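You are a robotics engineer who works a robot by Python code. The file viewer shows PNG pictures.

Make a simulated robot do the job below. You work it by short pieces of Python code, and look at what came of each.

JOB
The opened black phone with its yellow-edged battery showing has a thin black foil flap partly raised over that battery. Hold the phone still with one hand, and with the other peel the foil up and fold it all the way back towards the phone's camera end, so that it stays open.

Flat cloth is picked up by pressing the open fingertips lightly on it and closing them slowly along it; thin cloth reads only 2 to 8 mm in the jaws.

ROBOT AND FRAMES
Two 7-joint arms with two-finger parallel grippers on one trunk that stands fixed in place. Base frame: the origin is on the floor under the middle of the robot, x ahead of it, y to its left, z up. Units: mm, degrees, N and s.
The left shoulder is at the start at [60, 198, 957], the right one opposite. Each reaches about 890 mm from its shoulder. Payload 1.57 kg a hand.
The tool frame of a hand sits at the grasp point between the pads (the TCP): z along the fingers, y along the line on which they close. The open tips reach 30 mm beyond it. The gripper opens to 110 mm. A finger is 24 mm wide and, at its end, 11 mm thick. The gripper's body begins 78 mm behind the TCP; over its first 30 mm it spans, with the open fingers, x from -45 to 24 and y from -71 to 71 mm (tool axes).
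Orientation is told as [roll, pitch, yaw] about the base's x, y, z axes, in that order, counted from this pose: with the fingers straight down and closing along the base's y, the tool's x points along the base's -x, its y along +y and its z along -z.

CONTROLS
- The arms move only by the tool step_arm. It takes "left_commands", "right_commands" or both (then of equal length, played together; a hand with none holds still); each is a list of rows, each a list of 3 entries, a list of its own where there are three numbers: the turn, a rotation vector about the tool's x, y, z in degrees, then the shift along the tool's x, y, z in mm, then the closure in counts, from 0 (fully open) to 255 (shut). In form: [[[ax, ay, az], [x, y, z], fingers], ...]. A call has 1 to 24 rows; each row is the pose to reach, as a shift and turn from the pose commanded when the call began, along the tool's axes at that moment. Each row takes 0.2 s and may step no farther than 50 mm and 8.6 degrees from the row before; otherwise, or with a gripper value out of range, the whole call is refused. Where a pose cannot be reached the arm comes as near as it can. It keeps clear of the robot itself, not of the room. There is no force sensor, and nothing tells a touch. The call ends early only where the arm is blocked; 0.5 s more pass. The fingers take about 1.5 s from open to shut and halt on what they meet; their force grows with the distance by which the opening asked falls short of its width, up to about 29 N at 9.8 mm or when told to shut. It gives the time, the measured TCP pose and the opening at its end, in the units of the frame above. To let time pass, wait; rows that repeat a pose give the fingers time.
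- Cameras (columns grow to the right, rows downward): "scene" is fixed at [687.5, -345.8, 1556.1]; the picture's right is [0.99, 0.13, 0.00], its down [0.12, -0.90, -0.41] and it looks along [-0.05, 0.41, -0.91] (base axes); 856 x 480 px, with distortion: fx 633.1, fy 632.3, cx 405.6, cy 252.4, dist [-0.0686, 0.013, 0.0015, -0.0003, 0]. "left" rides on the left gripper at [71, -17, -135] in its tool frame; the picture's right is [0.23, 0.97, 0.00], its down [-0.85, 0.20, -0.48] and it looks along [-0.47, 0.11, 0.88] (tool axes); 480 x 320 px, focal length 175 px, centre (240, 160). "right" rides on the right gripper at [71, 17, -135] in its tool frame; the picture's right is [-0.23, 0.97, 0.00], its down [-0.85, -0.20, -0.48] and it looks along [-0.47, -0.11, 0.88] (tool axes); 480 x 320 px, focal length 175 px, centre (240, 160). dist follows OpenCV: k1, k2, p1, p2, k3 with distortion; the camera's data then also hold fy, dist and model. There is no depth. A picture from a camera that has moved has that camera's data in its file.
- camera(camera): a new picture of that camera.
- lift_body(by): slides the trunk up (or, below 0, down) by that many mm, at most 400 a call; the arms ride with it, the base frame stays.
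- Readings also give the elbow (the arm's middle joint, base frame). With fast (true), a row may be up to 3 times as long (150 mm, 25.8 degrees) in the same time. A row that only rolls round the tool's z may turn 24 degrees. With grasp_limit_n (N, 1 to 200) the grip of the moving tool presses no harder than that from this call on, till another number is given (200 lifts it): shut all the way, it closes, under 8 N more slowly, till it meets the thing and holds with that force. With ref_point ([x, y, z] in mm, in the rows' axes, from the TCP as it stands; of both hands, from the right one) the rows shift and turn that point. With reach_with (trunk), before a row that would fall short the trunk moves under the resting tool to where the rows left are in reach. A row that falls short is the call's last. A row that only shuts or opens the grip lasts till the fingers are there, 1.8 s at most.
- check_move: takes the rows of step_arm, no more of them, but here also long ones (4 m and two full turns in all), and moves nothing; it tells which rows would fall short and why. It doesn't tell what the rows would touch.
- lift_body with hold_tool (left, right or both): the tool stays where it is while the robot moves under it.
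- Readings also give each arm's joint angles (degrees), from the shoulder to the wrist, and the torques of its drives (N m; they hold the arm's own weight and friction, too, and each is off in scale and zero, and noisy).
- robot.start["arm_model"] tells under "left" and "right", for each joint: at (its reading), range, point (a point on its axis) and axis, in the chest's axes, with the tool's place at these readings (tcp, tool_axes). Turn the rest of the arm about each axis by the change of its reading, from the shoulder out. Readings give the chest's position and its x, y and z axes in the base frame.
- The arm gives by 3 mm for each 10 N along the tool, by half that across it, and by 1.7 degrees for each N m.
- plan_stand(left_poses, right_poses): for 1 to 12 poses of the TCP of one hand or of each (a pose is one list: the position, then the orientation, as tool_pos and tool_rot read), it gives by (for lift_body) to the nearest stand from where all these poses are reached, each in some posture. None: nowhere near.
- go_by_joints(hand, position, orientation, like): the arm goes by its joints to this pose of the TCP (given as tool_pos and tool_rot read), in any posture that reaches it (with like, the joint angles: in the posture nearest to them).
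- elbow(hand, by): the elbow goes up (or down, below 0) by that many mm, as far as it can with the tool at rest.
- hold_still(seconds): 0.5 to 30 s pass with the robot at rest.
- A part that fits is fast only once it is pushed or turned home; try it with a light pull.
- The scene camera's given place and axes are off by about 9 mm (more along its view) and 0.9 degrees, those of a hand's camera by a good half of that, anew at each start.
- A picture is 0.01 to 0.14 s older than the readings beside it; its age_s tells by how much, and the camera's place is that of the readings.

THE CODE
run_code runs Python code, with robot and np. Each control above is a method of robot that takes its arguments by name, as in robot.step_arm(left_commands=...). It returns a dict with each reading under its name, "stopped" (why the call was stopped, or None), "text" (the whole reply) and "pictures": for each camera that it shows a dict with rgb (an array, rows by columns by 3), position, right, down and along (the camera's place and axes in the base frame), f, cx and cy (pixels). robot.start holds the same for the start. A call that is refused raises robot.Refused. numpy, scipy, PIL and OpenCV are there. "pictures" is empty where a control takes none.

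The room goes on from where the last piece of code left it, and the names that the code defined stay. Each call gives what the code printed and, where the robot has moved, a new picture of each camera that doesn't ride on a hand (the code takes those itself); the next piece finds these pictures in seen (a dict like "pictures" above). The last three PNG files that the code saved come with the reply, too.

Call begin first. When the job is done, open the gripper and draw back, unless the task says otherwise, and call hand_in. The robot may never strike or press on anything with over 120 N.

Request:
begin()

```text
The code runs in /workdir/runs/start0.
t: 0.0
left_tool_pos: [514.9, 140.2, 950.1]
left_tool_rot: [0.0, 0.2, -0.1]
left_opening: 109.8
left_joint angles: [-15.4, 21.0, 1.7, 87.6, -20.2, 78.2, 22.4]
left_joint torques: [-4.77, -12.98, 1.99, -5.65, -0.06, -0.01, 0.12]
left_elbow: [200.0, 253.9, 1229.1]
right_tool_pos: [504.9, -274.2, 965.0]
right_tool_rot: [0.0, 0.1, 0.0]
right_opening: 109.9
right_joint angles: [-7.9, 13.8, -7.1, 87.1, -18.6, 80.0, 4.4]
right_joint torques: [-3.59, -10.38, 2.69, -6.57, -0.09, 0.22, -0.04]
right_elbow: [167.3, -288.9, 1232.1]
trunk travel left (down, up): [-405.0, 185.0]
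chest position: [1.5, 0.0, 955.6]
chest axes: [[1.0, -0.0002, -0.0017], [0.0002, 1.0, 0.0003], [0.0017, -0.0003, 1.0]]
at 0 s; pictures: scene
```

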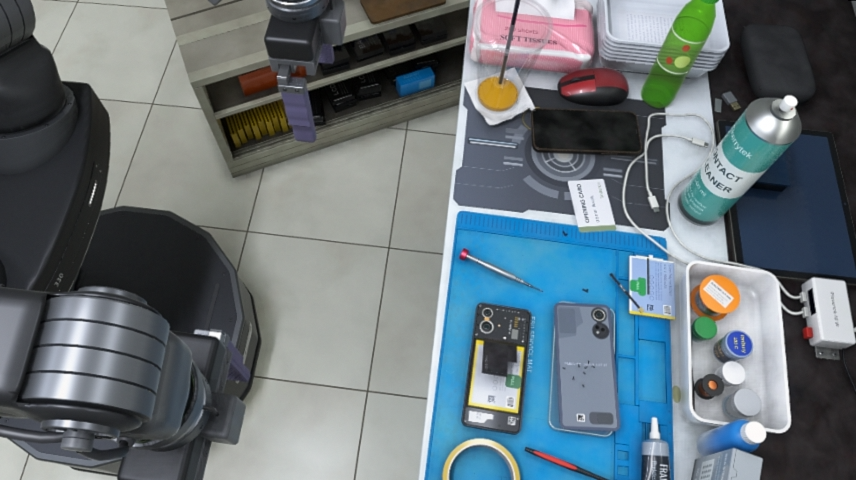

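```python
from PIL import Image
import cv2, json
print(robot.start.keys())
print(robot.start['arm_model'])
sc=robot.start['pictures']['scene']
print({k:v for k,v in sc.items() if k!='rgb'})
Image.fromarray(sc['rgb'][280:460,420:660]).resize((1200,900),Image.LANCZOS).save('crop.png')
for c in ('left','right'):
    r=robot.camera(camera=c)
    p=r['pictures'][c]
    print({k:v for k,v in p.items() if k!='rgb'})
    Image.fromarray(p['rgb']).resize((960,640),Image.LANCZOS).save(c+'.png')
```

```text
dict_keys(['stopped', 'text', 't', 'left_tool_pos', 'left_tool_rot', 'left_opening', 'left_joint angles', 'left_joint torques', 'left_elbow', 'right_tool_pos', 'right_tool_rot', 'right_opening', 'right_joint angles', 'right_joint torques', 'right_elbow', 'trunk travel left (down, up)', 'chest position', 'chest axes', 'pictures', 'arm_model'])
{'left': {'at': [-15.45, 20.98, 1.68, 87.63, -20.19, 78.23, 22.38], 'range': [[-129.0, 129.0], [-84.0, 118.0], [-147.0, 147.0], [2.0, 147.0], [-164.0, 164.0], [-81.0, 81.0], [-172.0, 172.0]], 'point': [[58.6, 143.7, -150.3], [58.3, 198.7, 0.3], [90.1, 220.0, 84.4], [196.4, 256.0, 272.0], [304.5, 224.9, 283.6], [510.8, 139.9, 237.6], [511.0, 139.9, 167.6]], 'axis': [[-0.0016, 0.3432, 0.9393], [0.2669, 0.9053, -0.3303], [-0.3436, -0.2308, -0.9103], [0.2932, 0.8945, -0.3375], [-0.9056, 0.373, 0.2018], [0.3809, 0.9246, 0.0006], [-0.0023, 0.0003, 1.0]], 'slides': [False, False, False, False, False, False, False], 'tcp': [511.4, 139.8, -5.4], 'tool_axes': [[-1.0, 0.0002, -0.0023], [0.0002, 1.0, -0.0003], [0.0023, -0.0003, -1.0]]}, 'right': {'at': [-7.95, 13.78, -7.14, 87.14, -18.64, 80.05, 4.4], 'range': [[-129.0, 129.0], [-84.0, 118.0], [-147.0, 147.0], [2.0, 147.0], [-164.0, 164.0], [-81.0, 81.0], [-172.0, 172.0]], 'point': [[58.6, -143.2, -150.2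], [58.3, -198.1, 0.4], [80.0, -226.0, 85.8], [165.6, -287.8, 277.2], [277.6, -290.8, 292.6], [501.4, -273.6, 253.8], [501.6, -273.6, 183.8]], 'axis': [[0.0016, 0.3426, -0.9395], [-0.1389, 0.9304, 0.3391], [0.2343, -0.3018, 0.9241], [-0.0183, 0.949, 0.3146], [0.9825, 0.0754, -0.1705], [-0.0766, 0.9971, -0.0004], [0.0024, -0.0003, -1.0]], 'slides': [False, False, False, False, False, False, False], 'tcp': [502.0, -273.7, 10.8], 'tool_axes': [[-1.0, 0.0002, -0.0024], [0.0002, 1.0, -0.0003], [0.0024, -0.0003, -1.0]]}}
{'position': array([ 687.5, -345.8, 1556.1]), 'right': array([0.9918, 0.1275, 0.    ]), 'down': array([ 0.1163, -0.9046, -0.41  ]), 'along': array([-0.0523,  0.4067, -0.9121]), 'f': 633.1, 'cx': 405.6, 'cy': 252.4, 'fy': 632.3, 'dist': array([-0.0686,  0.013 ,  0.0015, -0.0003,  0.    ]), 'model': 'radial', 'age_s': 0.045}
{'position': array([ 444.9,  121.9, 1085.5]), 'right': array([-2.261e-01,  9.741e-01,  3.000e-04]), 'down': array([0.8561, 0.1985, 0.4771]), 'along': array([ 0.4647,  0.1082, -0.8789]), 'f': 175.3, 'cx': 240.0, 'cy': 160.0, 'age_s': 0.03}
{'position': array([ 434.7, -258.3, 1101. ]), 'right': array([0.2264, 0.9741, 0.    ]), 'down': array([ 0.8555, -0.1988,  0.4782]), 'along': array([ 0.4657, -0.1082, -0.8783]), 'f': 175.3, 'cx': 240.0, 'cy': 160.0, 'age_s': 0.044}
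at 0 s; pictures: crop.png, left.png, right.png
```

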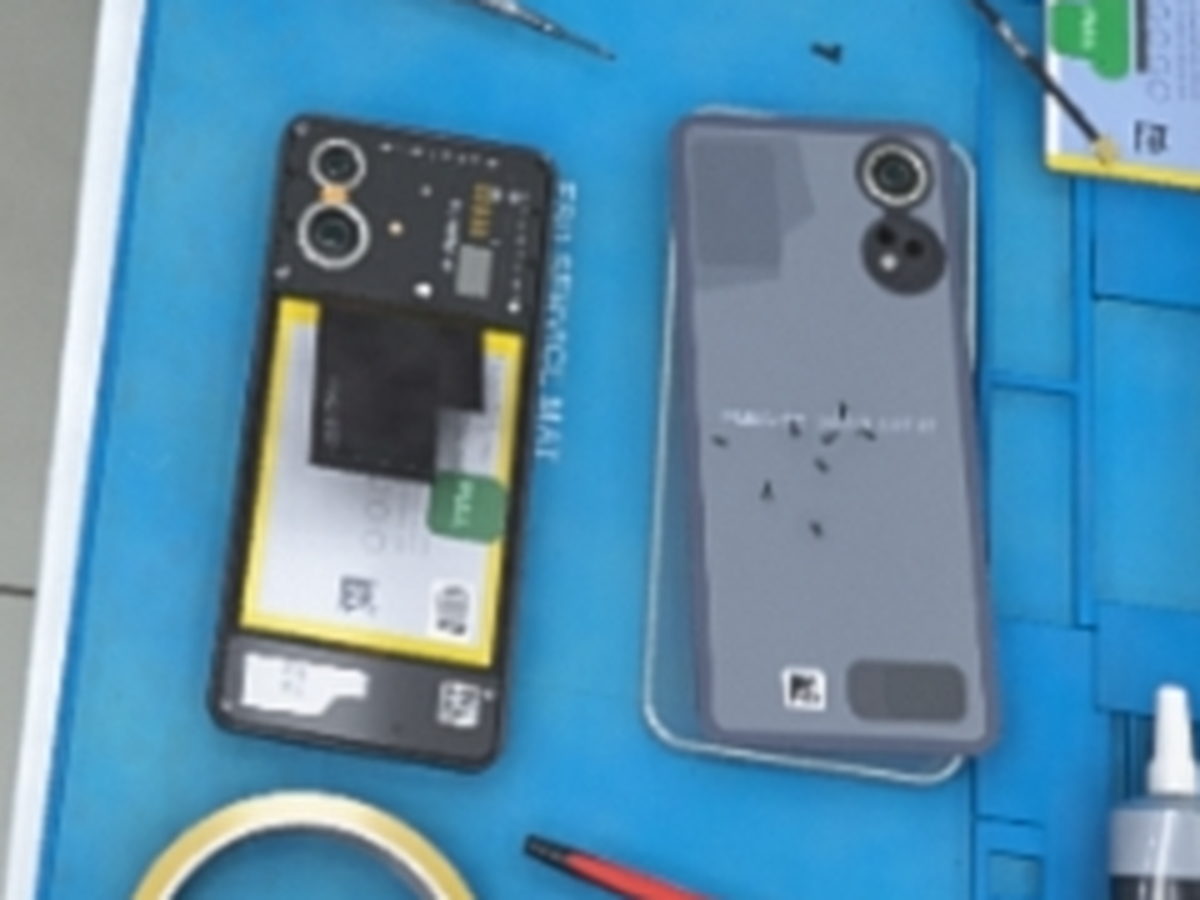

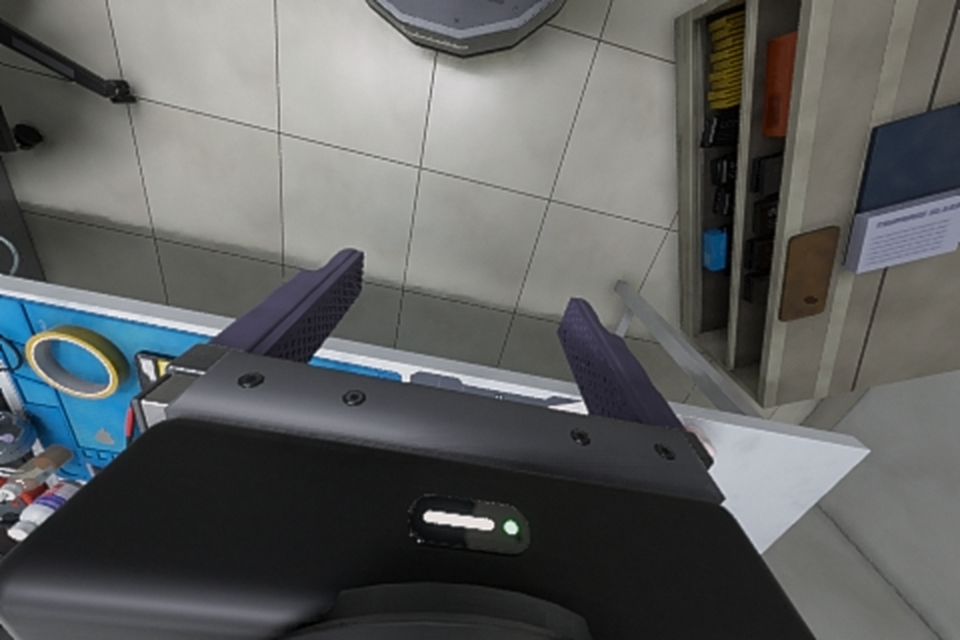

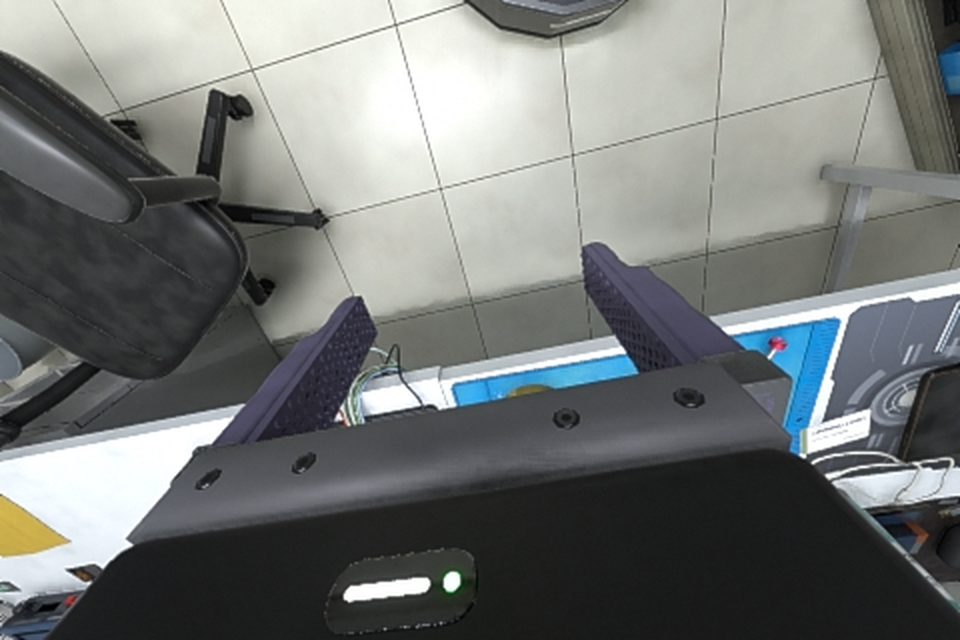

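```python
from scipy.spatial.transform import Rotation as Rot
R0=np.array([[-1,0,0],[0,1,0],[0,0,-1.]]).T
def rpy2R(r): return Rot.from_euler('xyz',r,degrees=True).as_matrix()@R0
def R2rpy(R): return Rot.from_matrix(R@R0.T).as_euler('xyz',degrees=True)
def ray(p,u,v):
    if 'dist' in p:
        K=np.array([[p['f'],0,p['cx']],[0,p['fy'],p['cy']],[0,0,1]])
        x,y=cv2.undistortPoints(np.array([[[u,v]]],float),K,np.array(p['dist']))[0,0]
    else:
        x,y=(u-p['cx'])/p['f'],(v-p['cy'])/p['f']
    d=np.array(p['along'])+x*np.array(p['right'])+y*np.array(p['down'])
    return np.array(p['position'],float),d/np.linalg.norm(d)
def onz(p,u,v,z):
    o,d=ray(p,u,v); return o+d*(z-o[2])/d[2]
def proj(p,X):
    X=np.array(X,float)-p['position']
    c=np.array([X@p['right'],X@p['down'],X@p['along']])
    if 'dist' in p:
        K=np.array([[p['f'],0,p['cx']],[0,p['fy'],p['cy']],[0,0,1]])
        return cv2.projectPoints(c.reshape(1,1,3),np.zeros(3),np.zeros(3),K,np.array(p['dist']))[0].ravel()
    return np.array([p['cx']+p['f']*c[0]/c[2],p['cy']+p['f']*c[1]/c[2]])
def tri(obs):
    A=np.zeros((3,3));b=np.zeros(3);rs=[]
    for p,u,v in obs:
        o,d=ray(p,u,v);M=np.eye(3)-np.outer(d,d);A+=M;b+=M@o;rs.append((M,o))
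    X=np.linalg.solve(A,b)
    return X,[round(float(np.linalg.norm(M@(X-o))),1) for M,o in rs]
np.set_printoptions(precision=2,suppress=True)
pl=robot.camera(camera='left')['pictures']['left'];pr=robot.camera(camera='right')['pictures']['right']
print(tri([(sc,465,255),(pr,389,172.5)]))
print(tri([(sc,459,212),(pr,419,160)]))
for z in (700,720,750,780):
    print(z,[onz(sc,420+u/5,280+v/5,z) for u,v in [(290,113),(558,150),(500,775),(208,728)]])
```

```text
(array([721.63,  17.94, 764.61]), [4.3, 4.3])
(array([707.9 ,  85.52, 757.22]), [2.7, 2.7])
700 [array([751.39, -29.14, 700.  ]), array([828.46, -30.64, 700.  ]), array([ 822.02, -207.2 ,  700.  ]), array([ 744.2 , -204.51,  700.  ])]
720 [array([749.9 , -36.54, 720.  ]), array([825.16, -38.  , 720.  ]), array([ 818.88, -210.44,  720.  ]), array([ 742.88, -207.81,  720.  ])]
750 [array([747.66, -47.63, 750.  ]), array([820.22, -49.05, 750.  ]), array([ 814.16, -215.3 ,  750.  ]), array([ 740.89, -212.76,  750.  ])]
780 [array([745.42, -58.73, 780.  ]), array([815.28, -60.09, 780.  ]), array([ 809.45, -220.15,  780.  ]), array([ 738.9 , -217.71,  780.  ])]
at 0 s; pictures: none, as the robot has not moved
```

```python
last=dict(robot.start)
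cmd={h:[np.array(last[h+'_tool_pos'],float),rpy2R(last[h+'_tool_rot']),0] for h in('left','right')}
def upd(r):
    global last
    for k,v in r.items():
        if k!='pictures': last[k]=v
def show(r=None):
    r=r or last
    for h in('left','right'):
        print(h,np.array(r[h+'_tool_pos']),np.array(r[h+'_tool_rot']),'open',r[h+'_opening'],'| cmd',cmd[h][0],R2rpy(cmd[h][1]),cmd[h][2])
    print('t',r['t'],'stopped',r.get('stopped'))
def mkrows(h,poses):
    p0,Rc,_=cmd[h]
    return [[[float(a) for a in Rot.from_matrix(Rc.T@R).as_rotvec(degrees=True)],[float(a) for a in Rc.T@(np.array(p)-p0)],int(round(g))] for p,R,g in poses]
def interp(h,pos=None,R=None,g=None,step=30,astep=6,n=None):
    p0,Rc,g0=cmd[h]
    pos=p0 if pos is None else np.array(pos,float)
    R=Rc if R is None else (rpy2R(R) if np.array(R).shape==(3,) else R)
    g=g0 if g is None else g
    rv=Rot.from_matrix(Rc.T@R).as_rotvec(degrees=True)
    n=n or max(1,int(np.ceil(max(np.linalg.norm(pos-p0)/step,np.linalg.norm(rv)/astep))))
    return [(p0+(pos-p0)*i/n,Rc@Rot.from_rotvec(rv*i/n,degrees=True).as_matrix(),g) for i in range(1,n+1)]
def play(h,poses,**kw):
    r=None
    for i in range(0,len(poses),24):
        ch=poses[i:i+24]
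        r=robot.step_arm(**{h+'_commands':mkrows(h,ch)},**kw); upd(r)
        cmd[h]=[np.array(ch[-1][0],float),ch[-1][1],ch[-1][2]]
        if r['stopped']:
            print('STOPPED',r['stopped'],r['text']); 
            sync(h); break
    return r
def sync(h):
    cmd[h][0]=np.array(last[h+'_tool_pos'],float);cmd[h][1]=rpy2R(last[h+'_tool_rot'])
def move(h,pos=None,R=None,g=None,step=30,astep=6,n=None,**kw):
    return play(h,interp(h,pos,R,g,step,astep,n),**kw)
def check(h,pos=None,R=None,n=8):
    r=robot.check_move(**{h+'_commands':mkrows(h,interp(h,pos,R,n=n))}); print(r['text']); return r
def cam(c,name=None,crop=None,s=2):
    r=robot.camera(camera=c);p=r['pictures'][c]
    im=p['rgb']
    if crop: im=im[crop[1]:crop[3],crop[0]:crop[2]]
    Image.fromarray(im).resize((int(im.shape[1]*s),int(im.shape[0]*s)),Image.BICUBIC).save((name or c)+'.png')
    return p
print(onz(sc,500,100,750),onz(sc,705,210,750),onz(sc,655,100,750),onz(sc,483,470,750))
check('left',[780,-100,880],[0,0,0])
```

```text
[755.28 294.4  750.  ] [1067.23  137.44  750.  ] [1001.45  329.08  750.  ] [ 771.84 -262.64  750.  ]
left hand would fall short: row 3, 4, 5, 6, 7, 8 (row 3: joint 6 at its end (1 is at the shoulder); short by 36.0 mm and 0.0 degrees; no clear posture reaches the last pose from here; with reach_with the robot looks for a place from which the rows are in reach)
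at 0 s; pictures: scene
```

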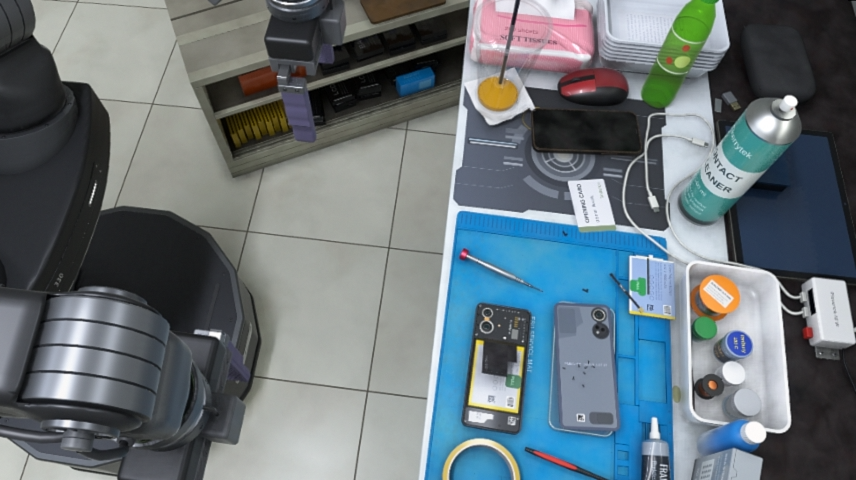

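```python
for pos,rot in [([740,-90,840],[0,-45,-20]),([740,-90,840],[0,-60,-20]),([720,-60,860],[0,-35,-20])]:
    print(pos,rot);check('left',pos,rot)
for pos,rot in [([740,-180,850],[0,-35,0]),([740,-180,850],[0,-50,0])]:
    print(pos,rot);check('right',pos,rot)
for pitch in (-40,-50,-60,-75):
    print(pitch,robot.plan_stand(left_poses=[[780,-140,790,0,pitch,-20]])['text'])
for pitch in (-20,-30,-40,-50):
    print(pitch,robot.plan_stand(right_poses=[[780,-195,790,0,pitch,0]])['text'])
```

```text
[740, -90, 840] [0, -45, -20]
every row is in reach
[740, -90, 840] [0, -60, -20]
every row is in reach
[720, -60, 860] [0, -35, -20]
every row is in reach
[740, -180, 850] [0, -35, 0]
every row is in reach
[740, -180, 850] [0, -50, 0]
every row is in reach
-40 by: None
-50 by: 0.0
-60 by: 0.0
-75 by: -100.0
-20 by: None
-30 by: 0.0
-40 by: 0.0
-50 by: 0.0
at 0 s; pictures: scene
```

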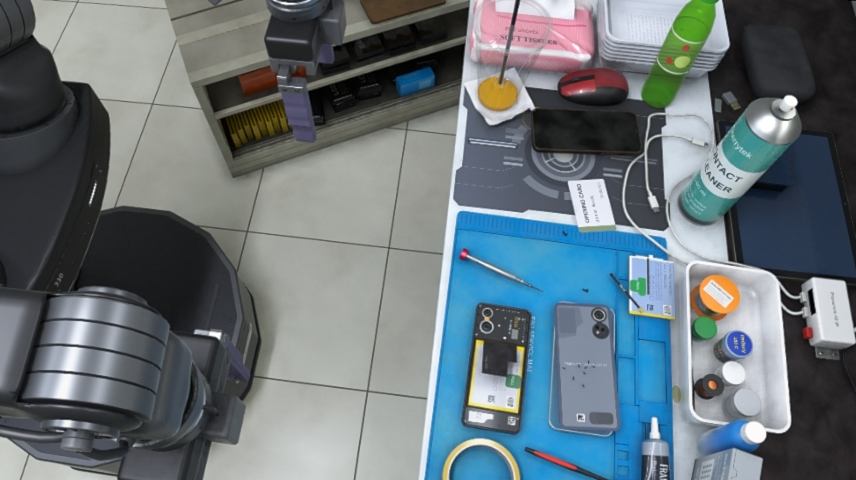

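```python
move('left',[770,-90,860],[0,-45,-20]); show()
L1=cam('left')
```

```text
left [770.3 -91.6 859.3] [  0.  -45.1 -20. ] open 109.8 | cmd [770. -90. 860.] [  0. -45. -20.] 0
right [ 504.8 -274.6  965.2] [0.1 0.1 0. ] open 109.9 | cmd [ 504.9 -274.2  965. ] [0.  0.1 0. ] 0
t 3.0 stopped None
at 3 s; pictures: scene, left.png
```

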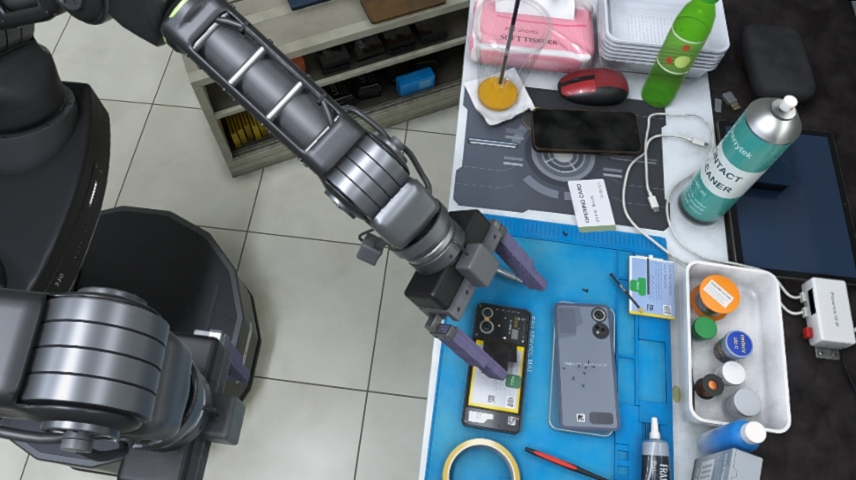

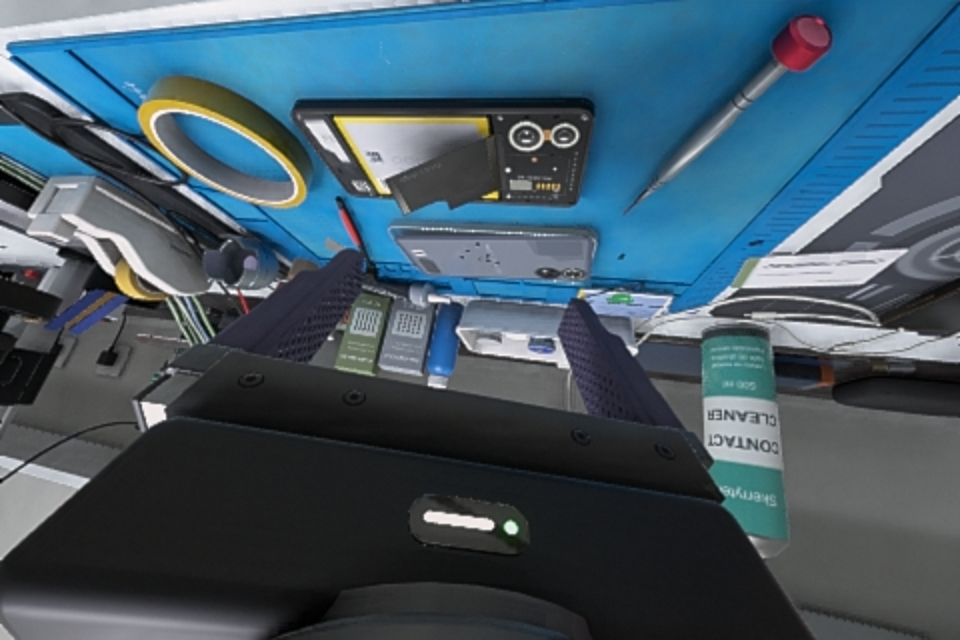

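```python
def save(p,name,crop=None,s=2,rot=False):
    im=p['rgb']
    if crop: im=im[crop[1]:crop[3],crop[0]:crop[2]]
    I=Image.fromarray(im).resize((int(im.shape[1]*s),int(im.shape[0]*s)),Image.BICUBIC)
    if rot: I=I.rotate(180)
    I.save(name+'.png')
save(L1,'a',(140,35,310,120),7)
move('left',[775,-125,830],[0,-55,-15]); show()
L2=cam('left')
save(L2,'b',(130,40,330,140),6)
```

```text
left [ 773.3 -126.3  830. ] [  0.1 -55.2 -15. ] open 109.8 | cmd [ 775. -125.  830.] [  0. -55. -15.] 0
right [ 505.7 -274.1  964.9] [0.1 0.1 0. ] open 109.9 | cmd [ 504.9 -274.2  965. ] [0.  0.1 0. ] 0
t 4.5 stopped None
at 5 s; pictures: scene, a.png, left.png, b.png
```

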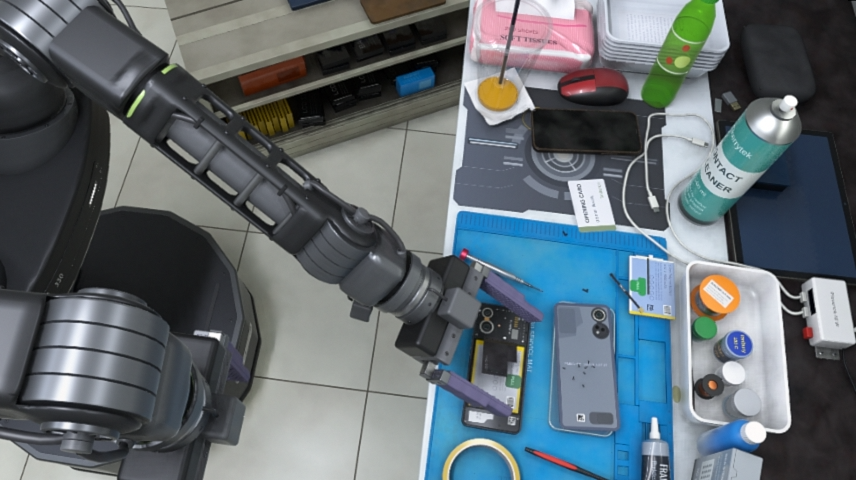

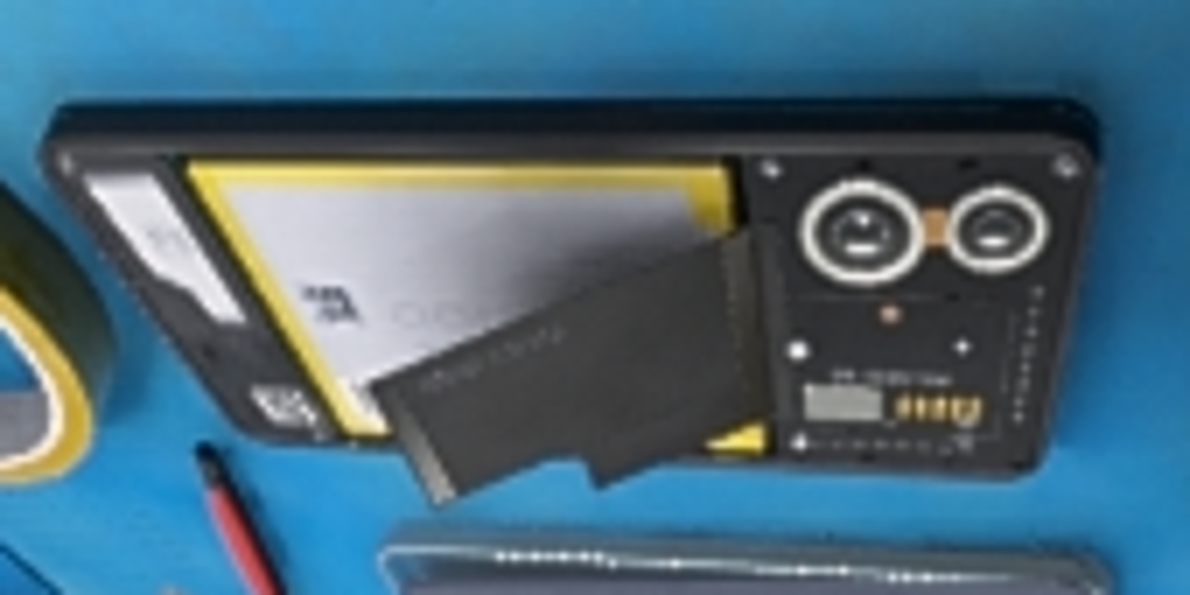

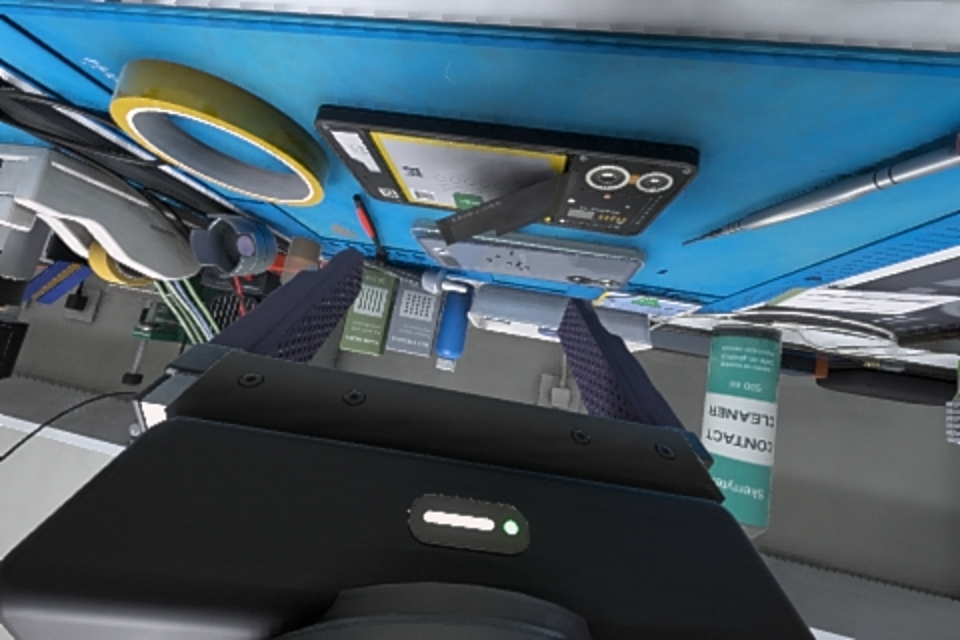

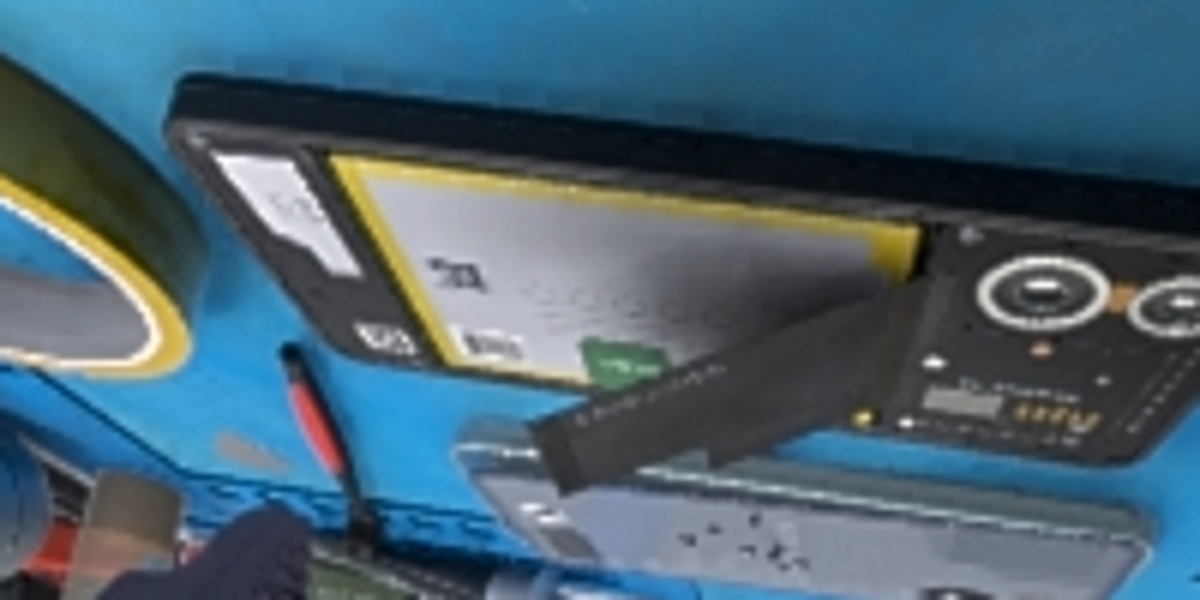

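```python
F={'free_near':[(312,463),(370,385),(528,425)],
'free_far':[(435,480),(437,508),(563,497)],
'step':[(482,410),(598,491),(712,468)],
'hinge_near':[(319,305),(735,232),(915,278)],
'bigcam':[(333,233),(862,232),(1043,293)],
'smallcam':[(336,163),(997,228),(1187,305)],
'bat_bn':[(241,624),(186,160),(329,155)],
'bat_tn':[(281,298),(728,165),(921,226)],
'bat_bf':[(491,667),(345,435),(447,368)],
'bat_tf':[(523,335),(767,452),(870,425)],
'wdot':[(424,290),(797,350),(932,361)],
'odot':[(396,228),(890,314),(1042,349)],
'qr':[(460,705),(283,408),(386,340)]}
OBS={}
for k,(a,b,c) in F.items():
    o=[(sc,420+a[0]/5,280+a[1]/5),(L1,140+b[0]/7,35+b[1]/7),(L2,130+c[0]/6,40+c[1]/6)]
    OBS[k]=o
    print(k,*tri(o),'| hand only',*tri(o[1:]))
```

```text
free_near [ 759.21 -150.59  794.  ] [3.5, 2.3, 1.4] | hand only [ 761.02 -149.6   793.98] [0.8, 0.8]
free_far [ 788.71 -151.77  794.28] [2.6, 1.9, 0.9] | hand only [ 790.81 -151.28  793.97] [0.6, 0.6]
step [ 800.71 -129.46  781.55] [2.5, 2.0, 0.6] | hand only [ 804.32 -129.23  780.33] [0.5, 0.5]
hinge_near [ 759.9  -101.49  766.26] [3.8, 2.6, 1.2] | hand only [ 763.57 -100.21  764.61] [0.3, 0.3]
bigcam [761.28 -83.21 766.04] [2.1, 2.0, 0.4] | hand only [765.28 -82.31 763.61] [0.6, 0.6]
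smallcam [760.36 -64.66 766.6 ] [1.6, 1.9, 0.4] | hand only [765.12 -63.42 763.4 ] [0.4, 0.4]
bat_bn [ 749.23 -184.75  761.91] [4.8, 2.5, 2.6] | hand only [ 748.57 -181.19  764.44] [0.7, 0.7]
bat_tn [ 750.04 -101.23  765.12] [3.2, 2.7, 0.7] | hand only [ 754.8  -100.45  762.21] [0.7, 0.7]
bat_bf [ 810.72 -188.02  763.6 ] [4.2, 2.0, 2.4] | hand only [ 809.2  -184.82  765.71] [0.4, 0.4]
bat_tf [ 812.23 -103.57  764.64] [2.5, 1.9, 0.8] | hand only [ 814.61 -102.69  763.9 ] [0.6, 0.6]
wdot [786.01 -95.18 764.64] [2.1, 1.9, 0.5] | hand only [789.83 -94.54 762.69] [0.6, 0.6]
odot [777.4  -79.8  765.43] [1.8, 1.8, 0.3] | hand only [781.46 -78.94 763.12] [0.5, 0.5]
qr [ 803.98 -198.25  762.63] [4.2, 2.1, 2.2] | hand only [ 803.29 -195.38  764.33] [0.4, 0.4]
at 5 s; pictures: none, as the robot has not moved
```

```python
def RL(tilt=20,yaw=-10,roll=0):
    t=np.radians(tilt)
    R=np.array([[0,1,0],[np.sin(t),0,np.cos(t)],[np.cos(t),0,-np.sin(t)]]).T
    return Rot.from_euler('z',yaw,degrees=True).as_matrix()@R@Rot.from_euler('z',roll,degrees=True).as_matrix()
TIPL=np.array([0,-60.5,30.]); TIPR=np.array([12,0,30.])
Rl=RL(); Rr=rpy2R([0,-50,50])
print(R2rpy(Rl), last['left_joint angles'])
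def tcpL(tip,R=None): return np.array(tip,float)-(Rl if R is None else R)@TIPL
def tcpR(tip,R=None): return np.array(tip,float)-(Rr if R is None else R)@TIPR
move('left',[700,-50,900],[0,-60,-15]); show()
print(robot.plan_stand(left_poses=[list(map(float,np.r_[tcpL(t),R2rpy(Rl)])) for t in ([775,-155,773],[775,-110,805],[775,-60,773])],right_poses=[list(map(float,np.r_[tcpR([778,-198,764]),R2rpy(Rr)]))]*3)['text'])
check('left',tcpL([720,-80,830]),Rl,n=16)
check('right',tcpR([778,-198,810]),Rr,n=16)
```

```text
[  70.    0. -100.] [-40.3, 68.0, -25.6, 62.6, -42.5, 10.3, 54.3]
left [700.4 -50.9 899.5] [  0.  -60.1 -14.9] open 109.8 | cmd [700. -50. 900.] [  0. -60. -15.] 0
right [ 506.  -274.   964.8] [0.1 0.1 0. ] open 109.9 | cmd [ 504.9 -274.2  965. ] [0.  0.1 0. ] 0
t 6.0 stopped None
by: 0.0
every row is in reach
every row is in reach
at 6 s; pictures: scene
```

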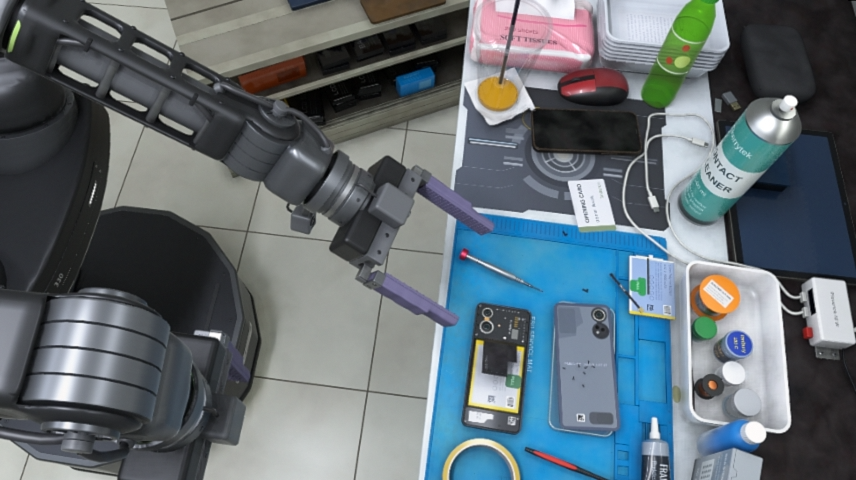

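```python
move('left',tcpL([720,-80,830]),Rl); 
L3=cam('left','l3')
move('right',tcpR([765,-210,850]),Rr,g=255)
move('right',tcpR([778,-198,810]),Rr,step=15); show()
print(last['left_joint angles'],last['right_joint angles'])
L4=cam('left');R1=cam('right')
```

```text
left [712.1 -78.9 897.5] [  70.1    0.2 -100. ] open 109.8 | cmd [712.62 -78.7  897.11] [  70.   -0. -100.] 0
right [ 768.  -208.6  839.1] [  0.2 -49.9  49.9] open 0.0 | cmd [ 768.19 -209.7   838.48] [  0. -50.  50.] 255
t 14.0 stopped None
[-79.0, 96.3, -86.3, 95.4, -40.1, -26.4, 21.1] [20.8, 54.7, 18.2, 53.3, 14.8, 48.7, -76.7]
at 14 s; pictures: scene, l3.png, left.png, right.png
```

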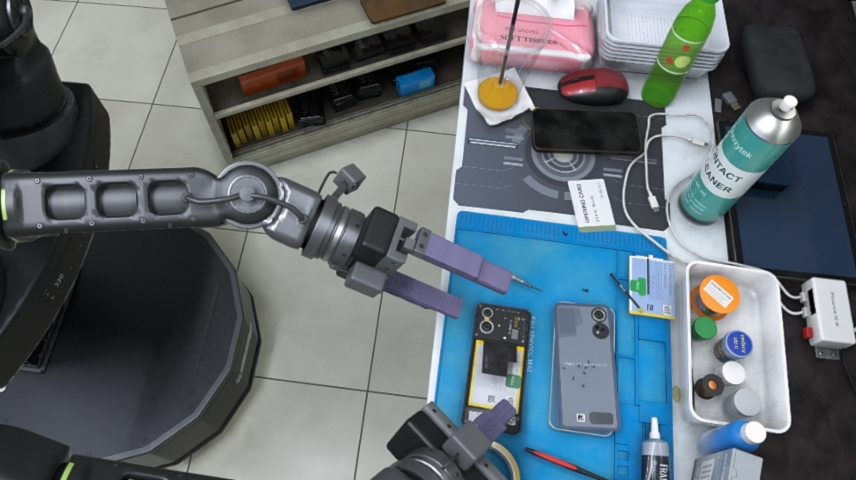

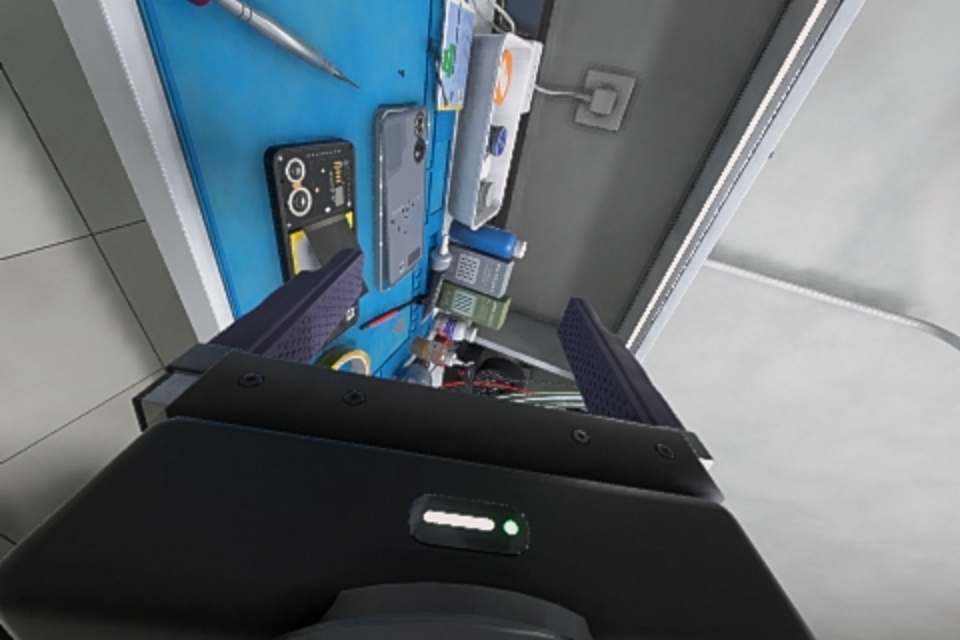

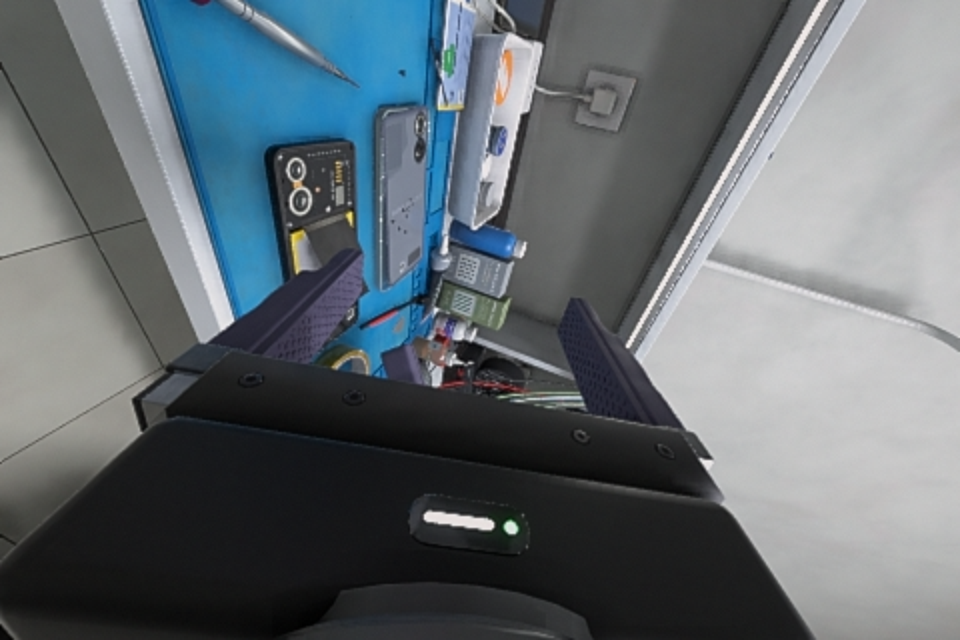

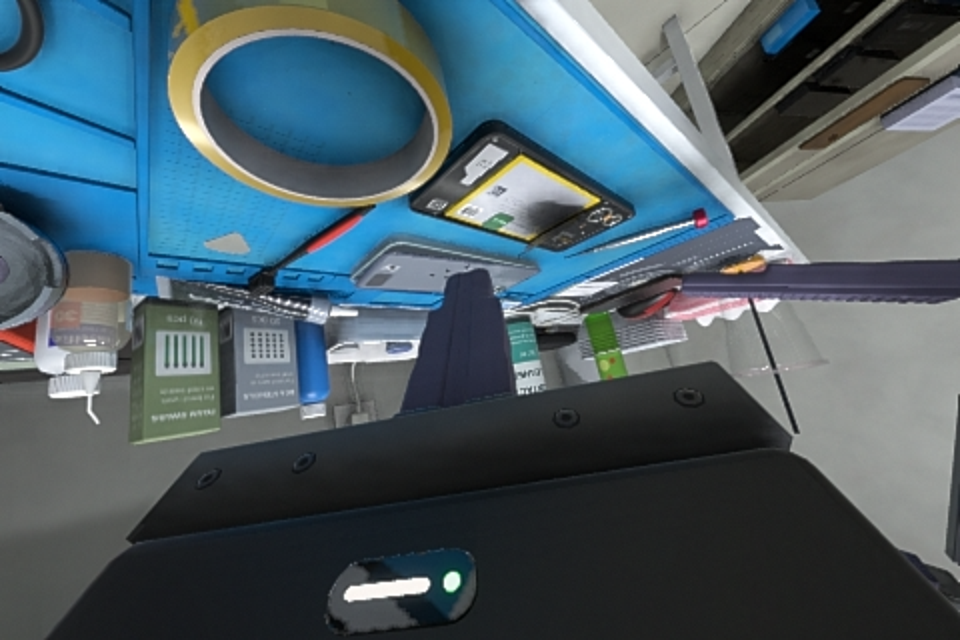

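```python
print(last['left_elbow'],last['right_elbow'],last['chest position'])
def grid(p,name,crop,s,marks=()):
    im=cv2.resize(p['rgb'][crop[1]:crop[3],crop[0]:crop[2]],None,fx=s,fy=s,interpolation=cv2.INTER_CUBIC)
    im=(255*(im/255.)**0.75).astype(np.uint8)
    for X in marks:
        u,v=proj(p,X); cv2.circle(im,(int((u-crop[0])*s),int((v-crop[1])*s)),3,(255,0,0),-1)
    Image.fromarray(im).save(name+'.png')
def tool(h,pt):
    return np.array(last[h+'_tool_pos'])+rpy2R(last[h+'_tool_rot'])@np.array(pt,float)
PTS={k:tri(o[1:])[0] for k,o in OBS.items()}
mk=list(PTS.values())+[tool('left',[a,b,30]) for a in(12,-12) for b in(-55,-66,55,66)]+[tool('right',[a,b,30]) for a in(12,-12) for b in(-11,11)]
grid(L4,'a',(120,60,230,200),7,mk)
grid(R1,'b',(195,50,355,160),7,mk)
S1=seen['scene']
grid(S1,'c',(400,240,580,460),5,mk)
```

```text
[153.8, -91.7, 1023.4] [318.6, -330.1, 1068.1] [2.9, -0.8, 956.6]
at 14 s; pictures: a.png, b.png, c.png
```

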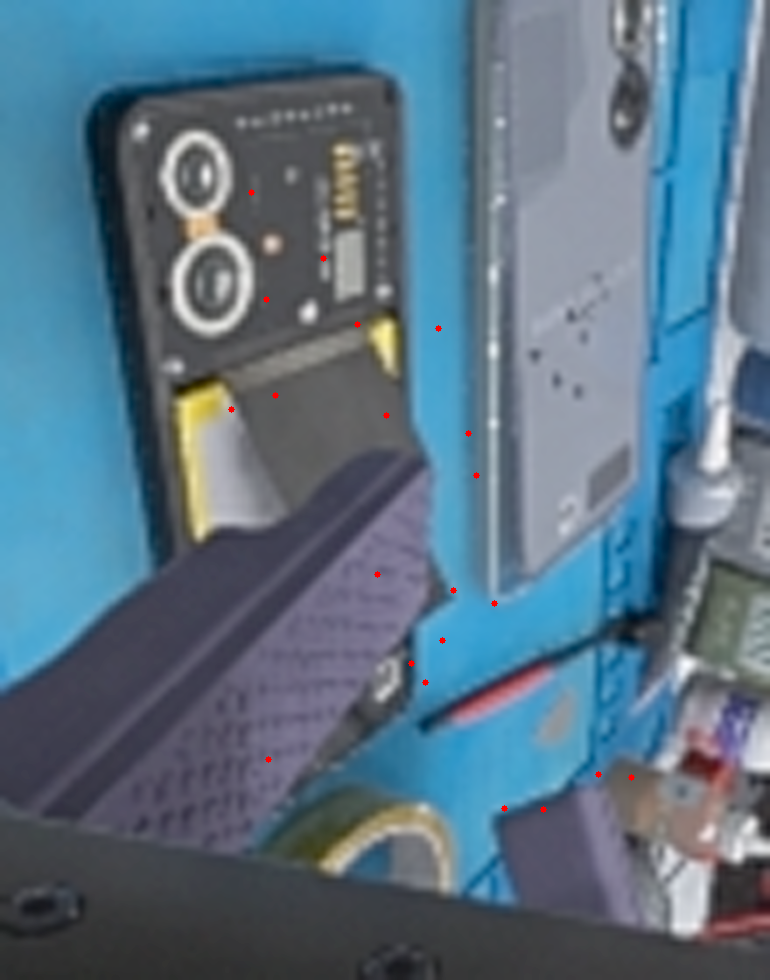

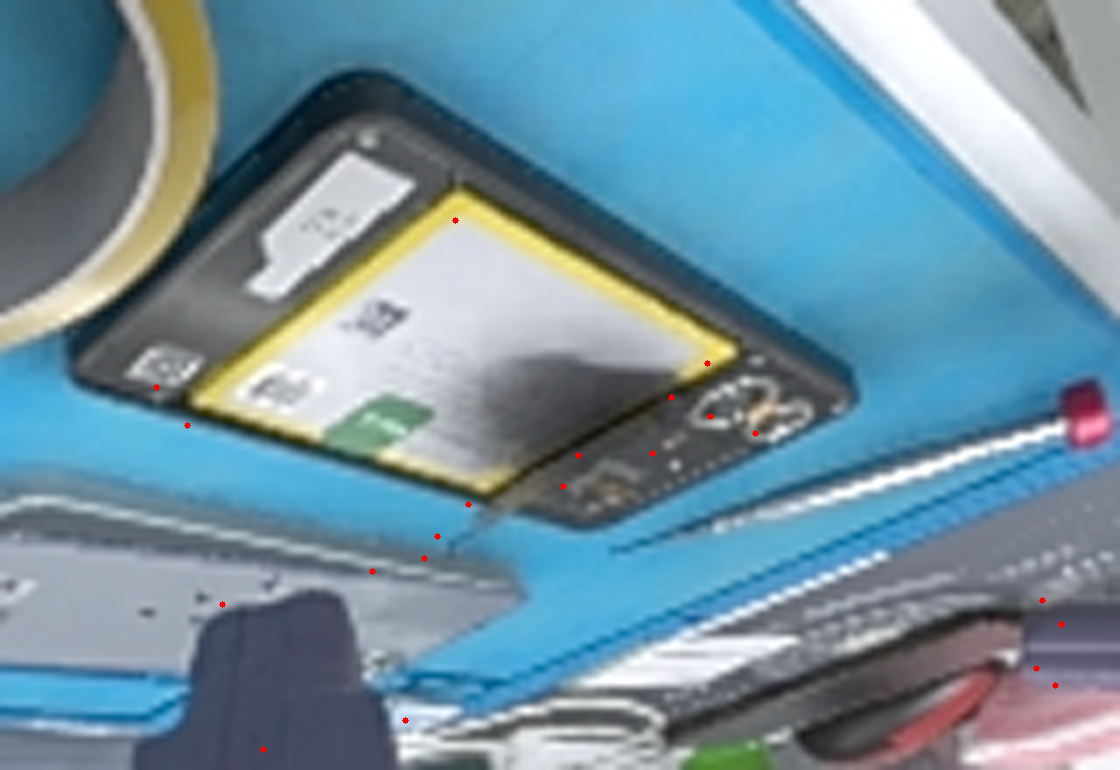

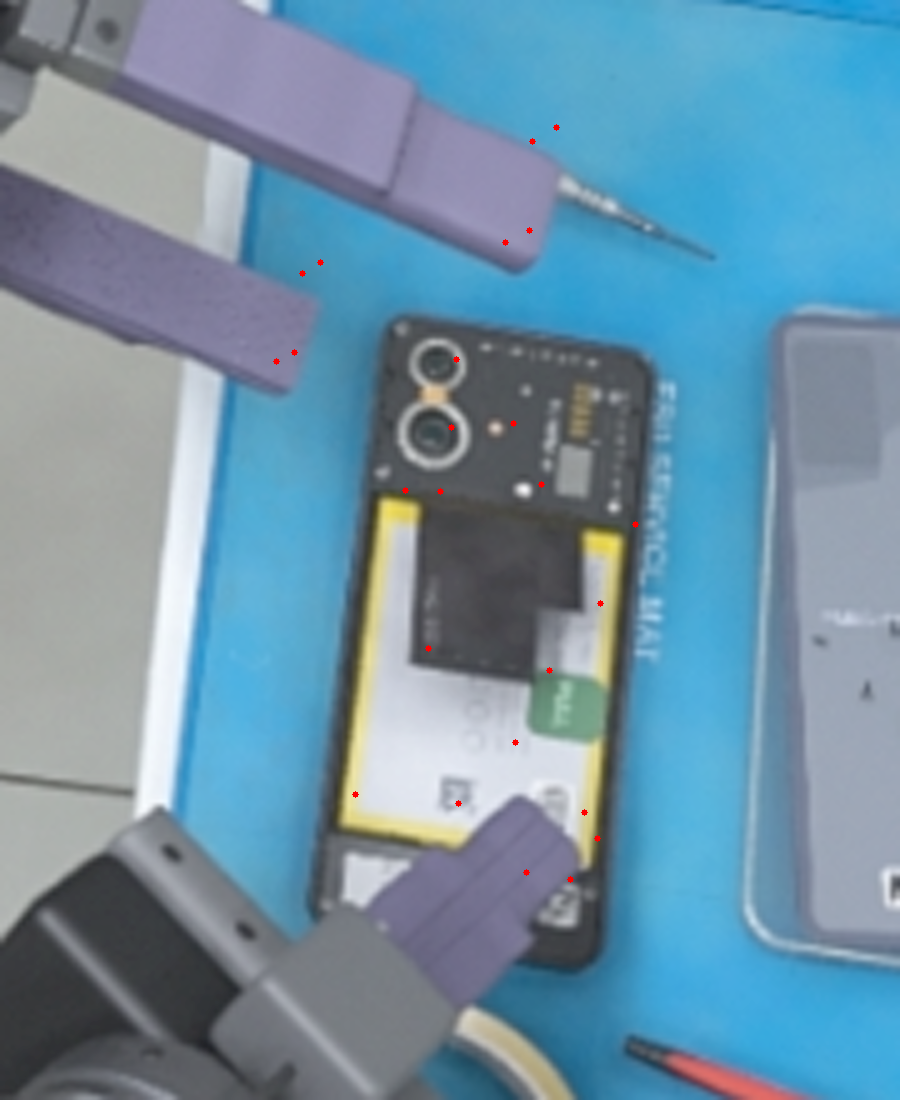

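```python
from scipy.optimize import least_squares
def cp(p,x0,y0,s,d): return {k:(x0+u/s,y0+v/s) for k,(u,v) in d.items()}
views=[]
for i,(nm,p) in enumerate([('scene',sc),('left',L1),('left',L2)]):
    views.append((nm,p,{k:o[i][1:] for k,o in OBS.items()}))
views.append(('left',L4,cp(L4,120,60,7,dict(smallcam=(198,176),bigcam=(211,284),odot=(272,243),wdot=(309,313),bat_tn=(175,393),bat_tf=(393,316),hinge_near=(228,385),free_far=(452,598),qr=(387,680)))))
views.append(('right',R1,cp(R1,195,50,7,dict(bat_bn=(461,186),bat_tn=(741,349),bat_bf=(188,403),bat_tf=(490,497),qr=(166,366),bigcam=(735,403),smallcam=(778,420),odot=(675,442)))))
known=[('scene',S1,tool('left',[0,-55,30]),(400+306/5,240+344/5),1.0),
('scene',S1,tool('left',[0,65,30]),(400+548/5,240+217/5),1.0),
('scene',S1,tool('right',[-12,0,29]),(400+553/5,240+820/5),1.0),
('left',L4,tool('left',[11,-55,29]),(120+428/7,60+462/7),1.2),
('right',R1,tool('right',[11.5,0,29]),(195+268/7,50+595/7),1.0),
('left',L4,tool('right',[-11.5,-10,29]),(120+590/7,60+785/7),3.0),
('right',R1,tool('left',[-11,-55,30]),(195+1022/7,50+665/7),3.0)]
CE={'scene':np.zeros(6),'left':np.zeros(6),'right':np.zeros(6)}
def fix(nm,p,e=None):
    e=CE[nm] if e is None else e
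    A=np.array([p['right'],p['down'],p['along']]).T
    B=A@Rot.from_rotvec(e[3:],degrees=True).as_matrix()
    q=dict(p);q['position']=np.array(p['position'])+A@e[:3];q['right'],q['down'],q['along']=B.T
    return q
names=list(PTS)
def res(x):
    E=dict(zip(('scene','left','right'),x[:18].reshape(3,6)));P=dict(zip(names,x[18:].reshape(-1,3)))
    r=[]
    for nm,p,o in views:
        q=fix(nm,p,E[nm])
        for k,uv in o.items(): r+=list((proj(q,P[k])-uv)/0.6)
    for nm,p,X,uv,s in known: r+=list((proj(fix(nm,p,E[nm]),X)-uv)/s)
    r+=list(E['scene']/[5,5,8,.6,.6,.6])+list(E['left']/[3,3,4,.4,.4,.4])+list(E['right']/[3,3,4,.4,.4,.4])
    return np.array(r)
def BA():
    global PTS
    x0=np.r_[np.zeros(18),np.array([PTS[k] for k in names]).ravel()]
    s=least_squares(res,x0,loss='soft_l1')
    for nm,e in zip(('scene','left','right'),s.x[:18].reshape(3,6)): CE[nm]=e;print(nm,e)
    PTS=dict(zip(names,s.x[18:].reshape(-1,3)))
    for k in names: print(k,PTS[k])
    print('rms',np.sqrt(np.mean(s.fun**2)),s.fun[-18-2*len(known):-18])
BA()
mk=list(PTS.values())+[tool('left',[a,b,30]) for a in(12,-12) for b in(-55,-66,55,66)]+[tool('right',[a,b,30]) for a in(12,-12) for b in(-11,11)]
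grid(fix('left',L4),'a',(120,60,330,200),5,mk)
grid(fix('right',R1),'b',(195,50,355,160),7,mk)
grid(fix('scene',S1),'c',(400,240,580,460),5,mk)
```

```text
scene [-0.57 -1.81  7.02  0.49  0.07  0.11]
left [  7.23  -0.14 -11.45   0.36   0.04  -0.25]
right [ 3.35  0.13  0.28  0.33  0.1  -0.08]
free_near [ 755.71 -143.24  791.18]
free_far [ 785.46 -144.37  791.47]
step [ 798.19 -121.38  777.81]
hinge_near [757.41 -92.27 761.03]
bigcam [759.21 -73.54 759.87]
smallcam [758.96 -54.14 759.73]
bat_bn [ 744.35 -177.57  759.16]
bat_tn [747.58 -92.11 759.18]
bat_bf [ 806.89 -180.82  760.57]
bat_tf [809.96 -94.48 760.04]
wdot [783.95 -86.09 759.23]
odot [775.7  -70.01 759.42]
qr [ 799.47 -190.99  760.05]
rms 0.5488282720394855 [ 0.77 -0.09 -0.39 -0.27  0.23  0.2   1.49  0.53  0.63  0.7   0.82  0.08
 -0.36  0.53]
at 14 s; pictures: a.png, b.png, c.png
```

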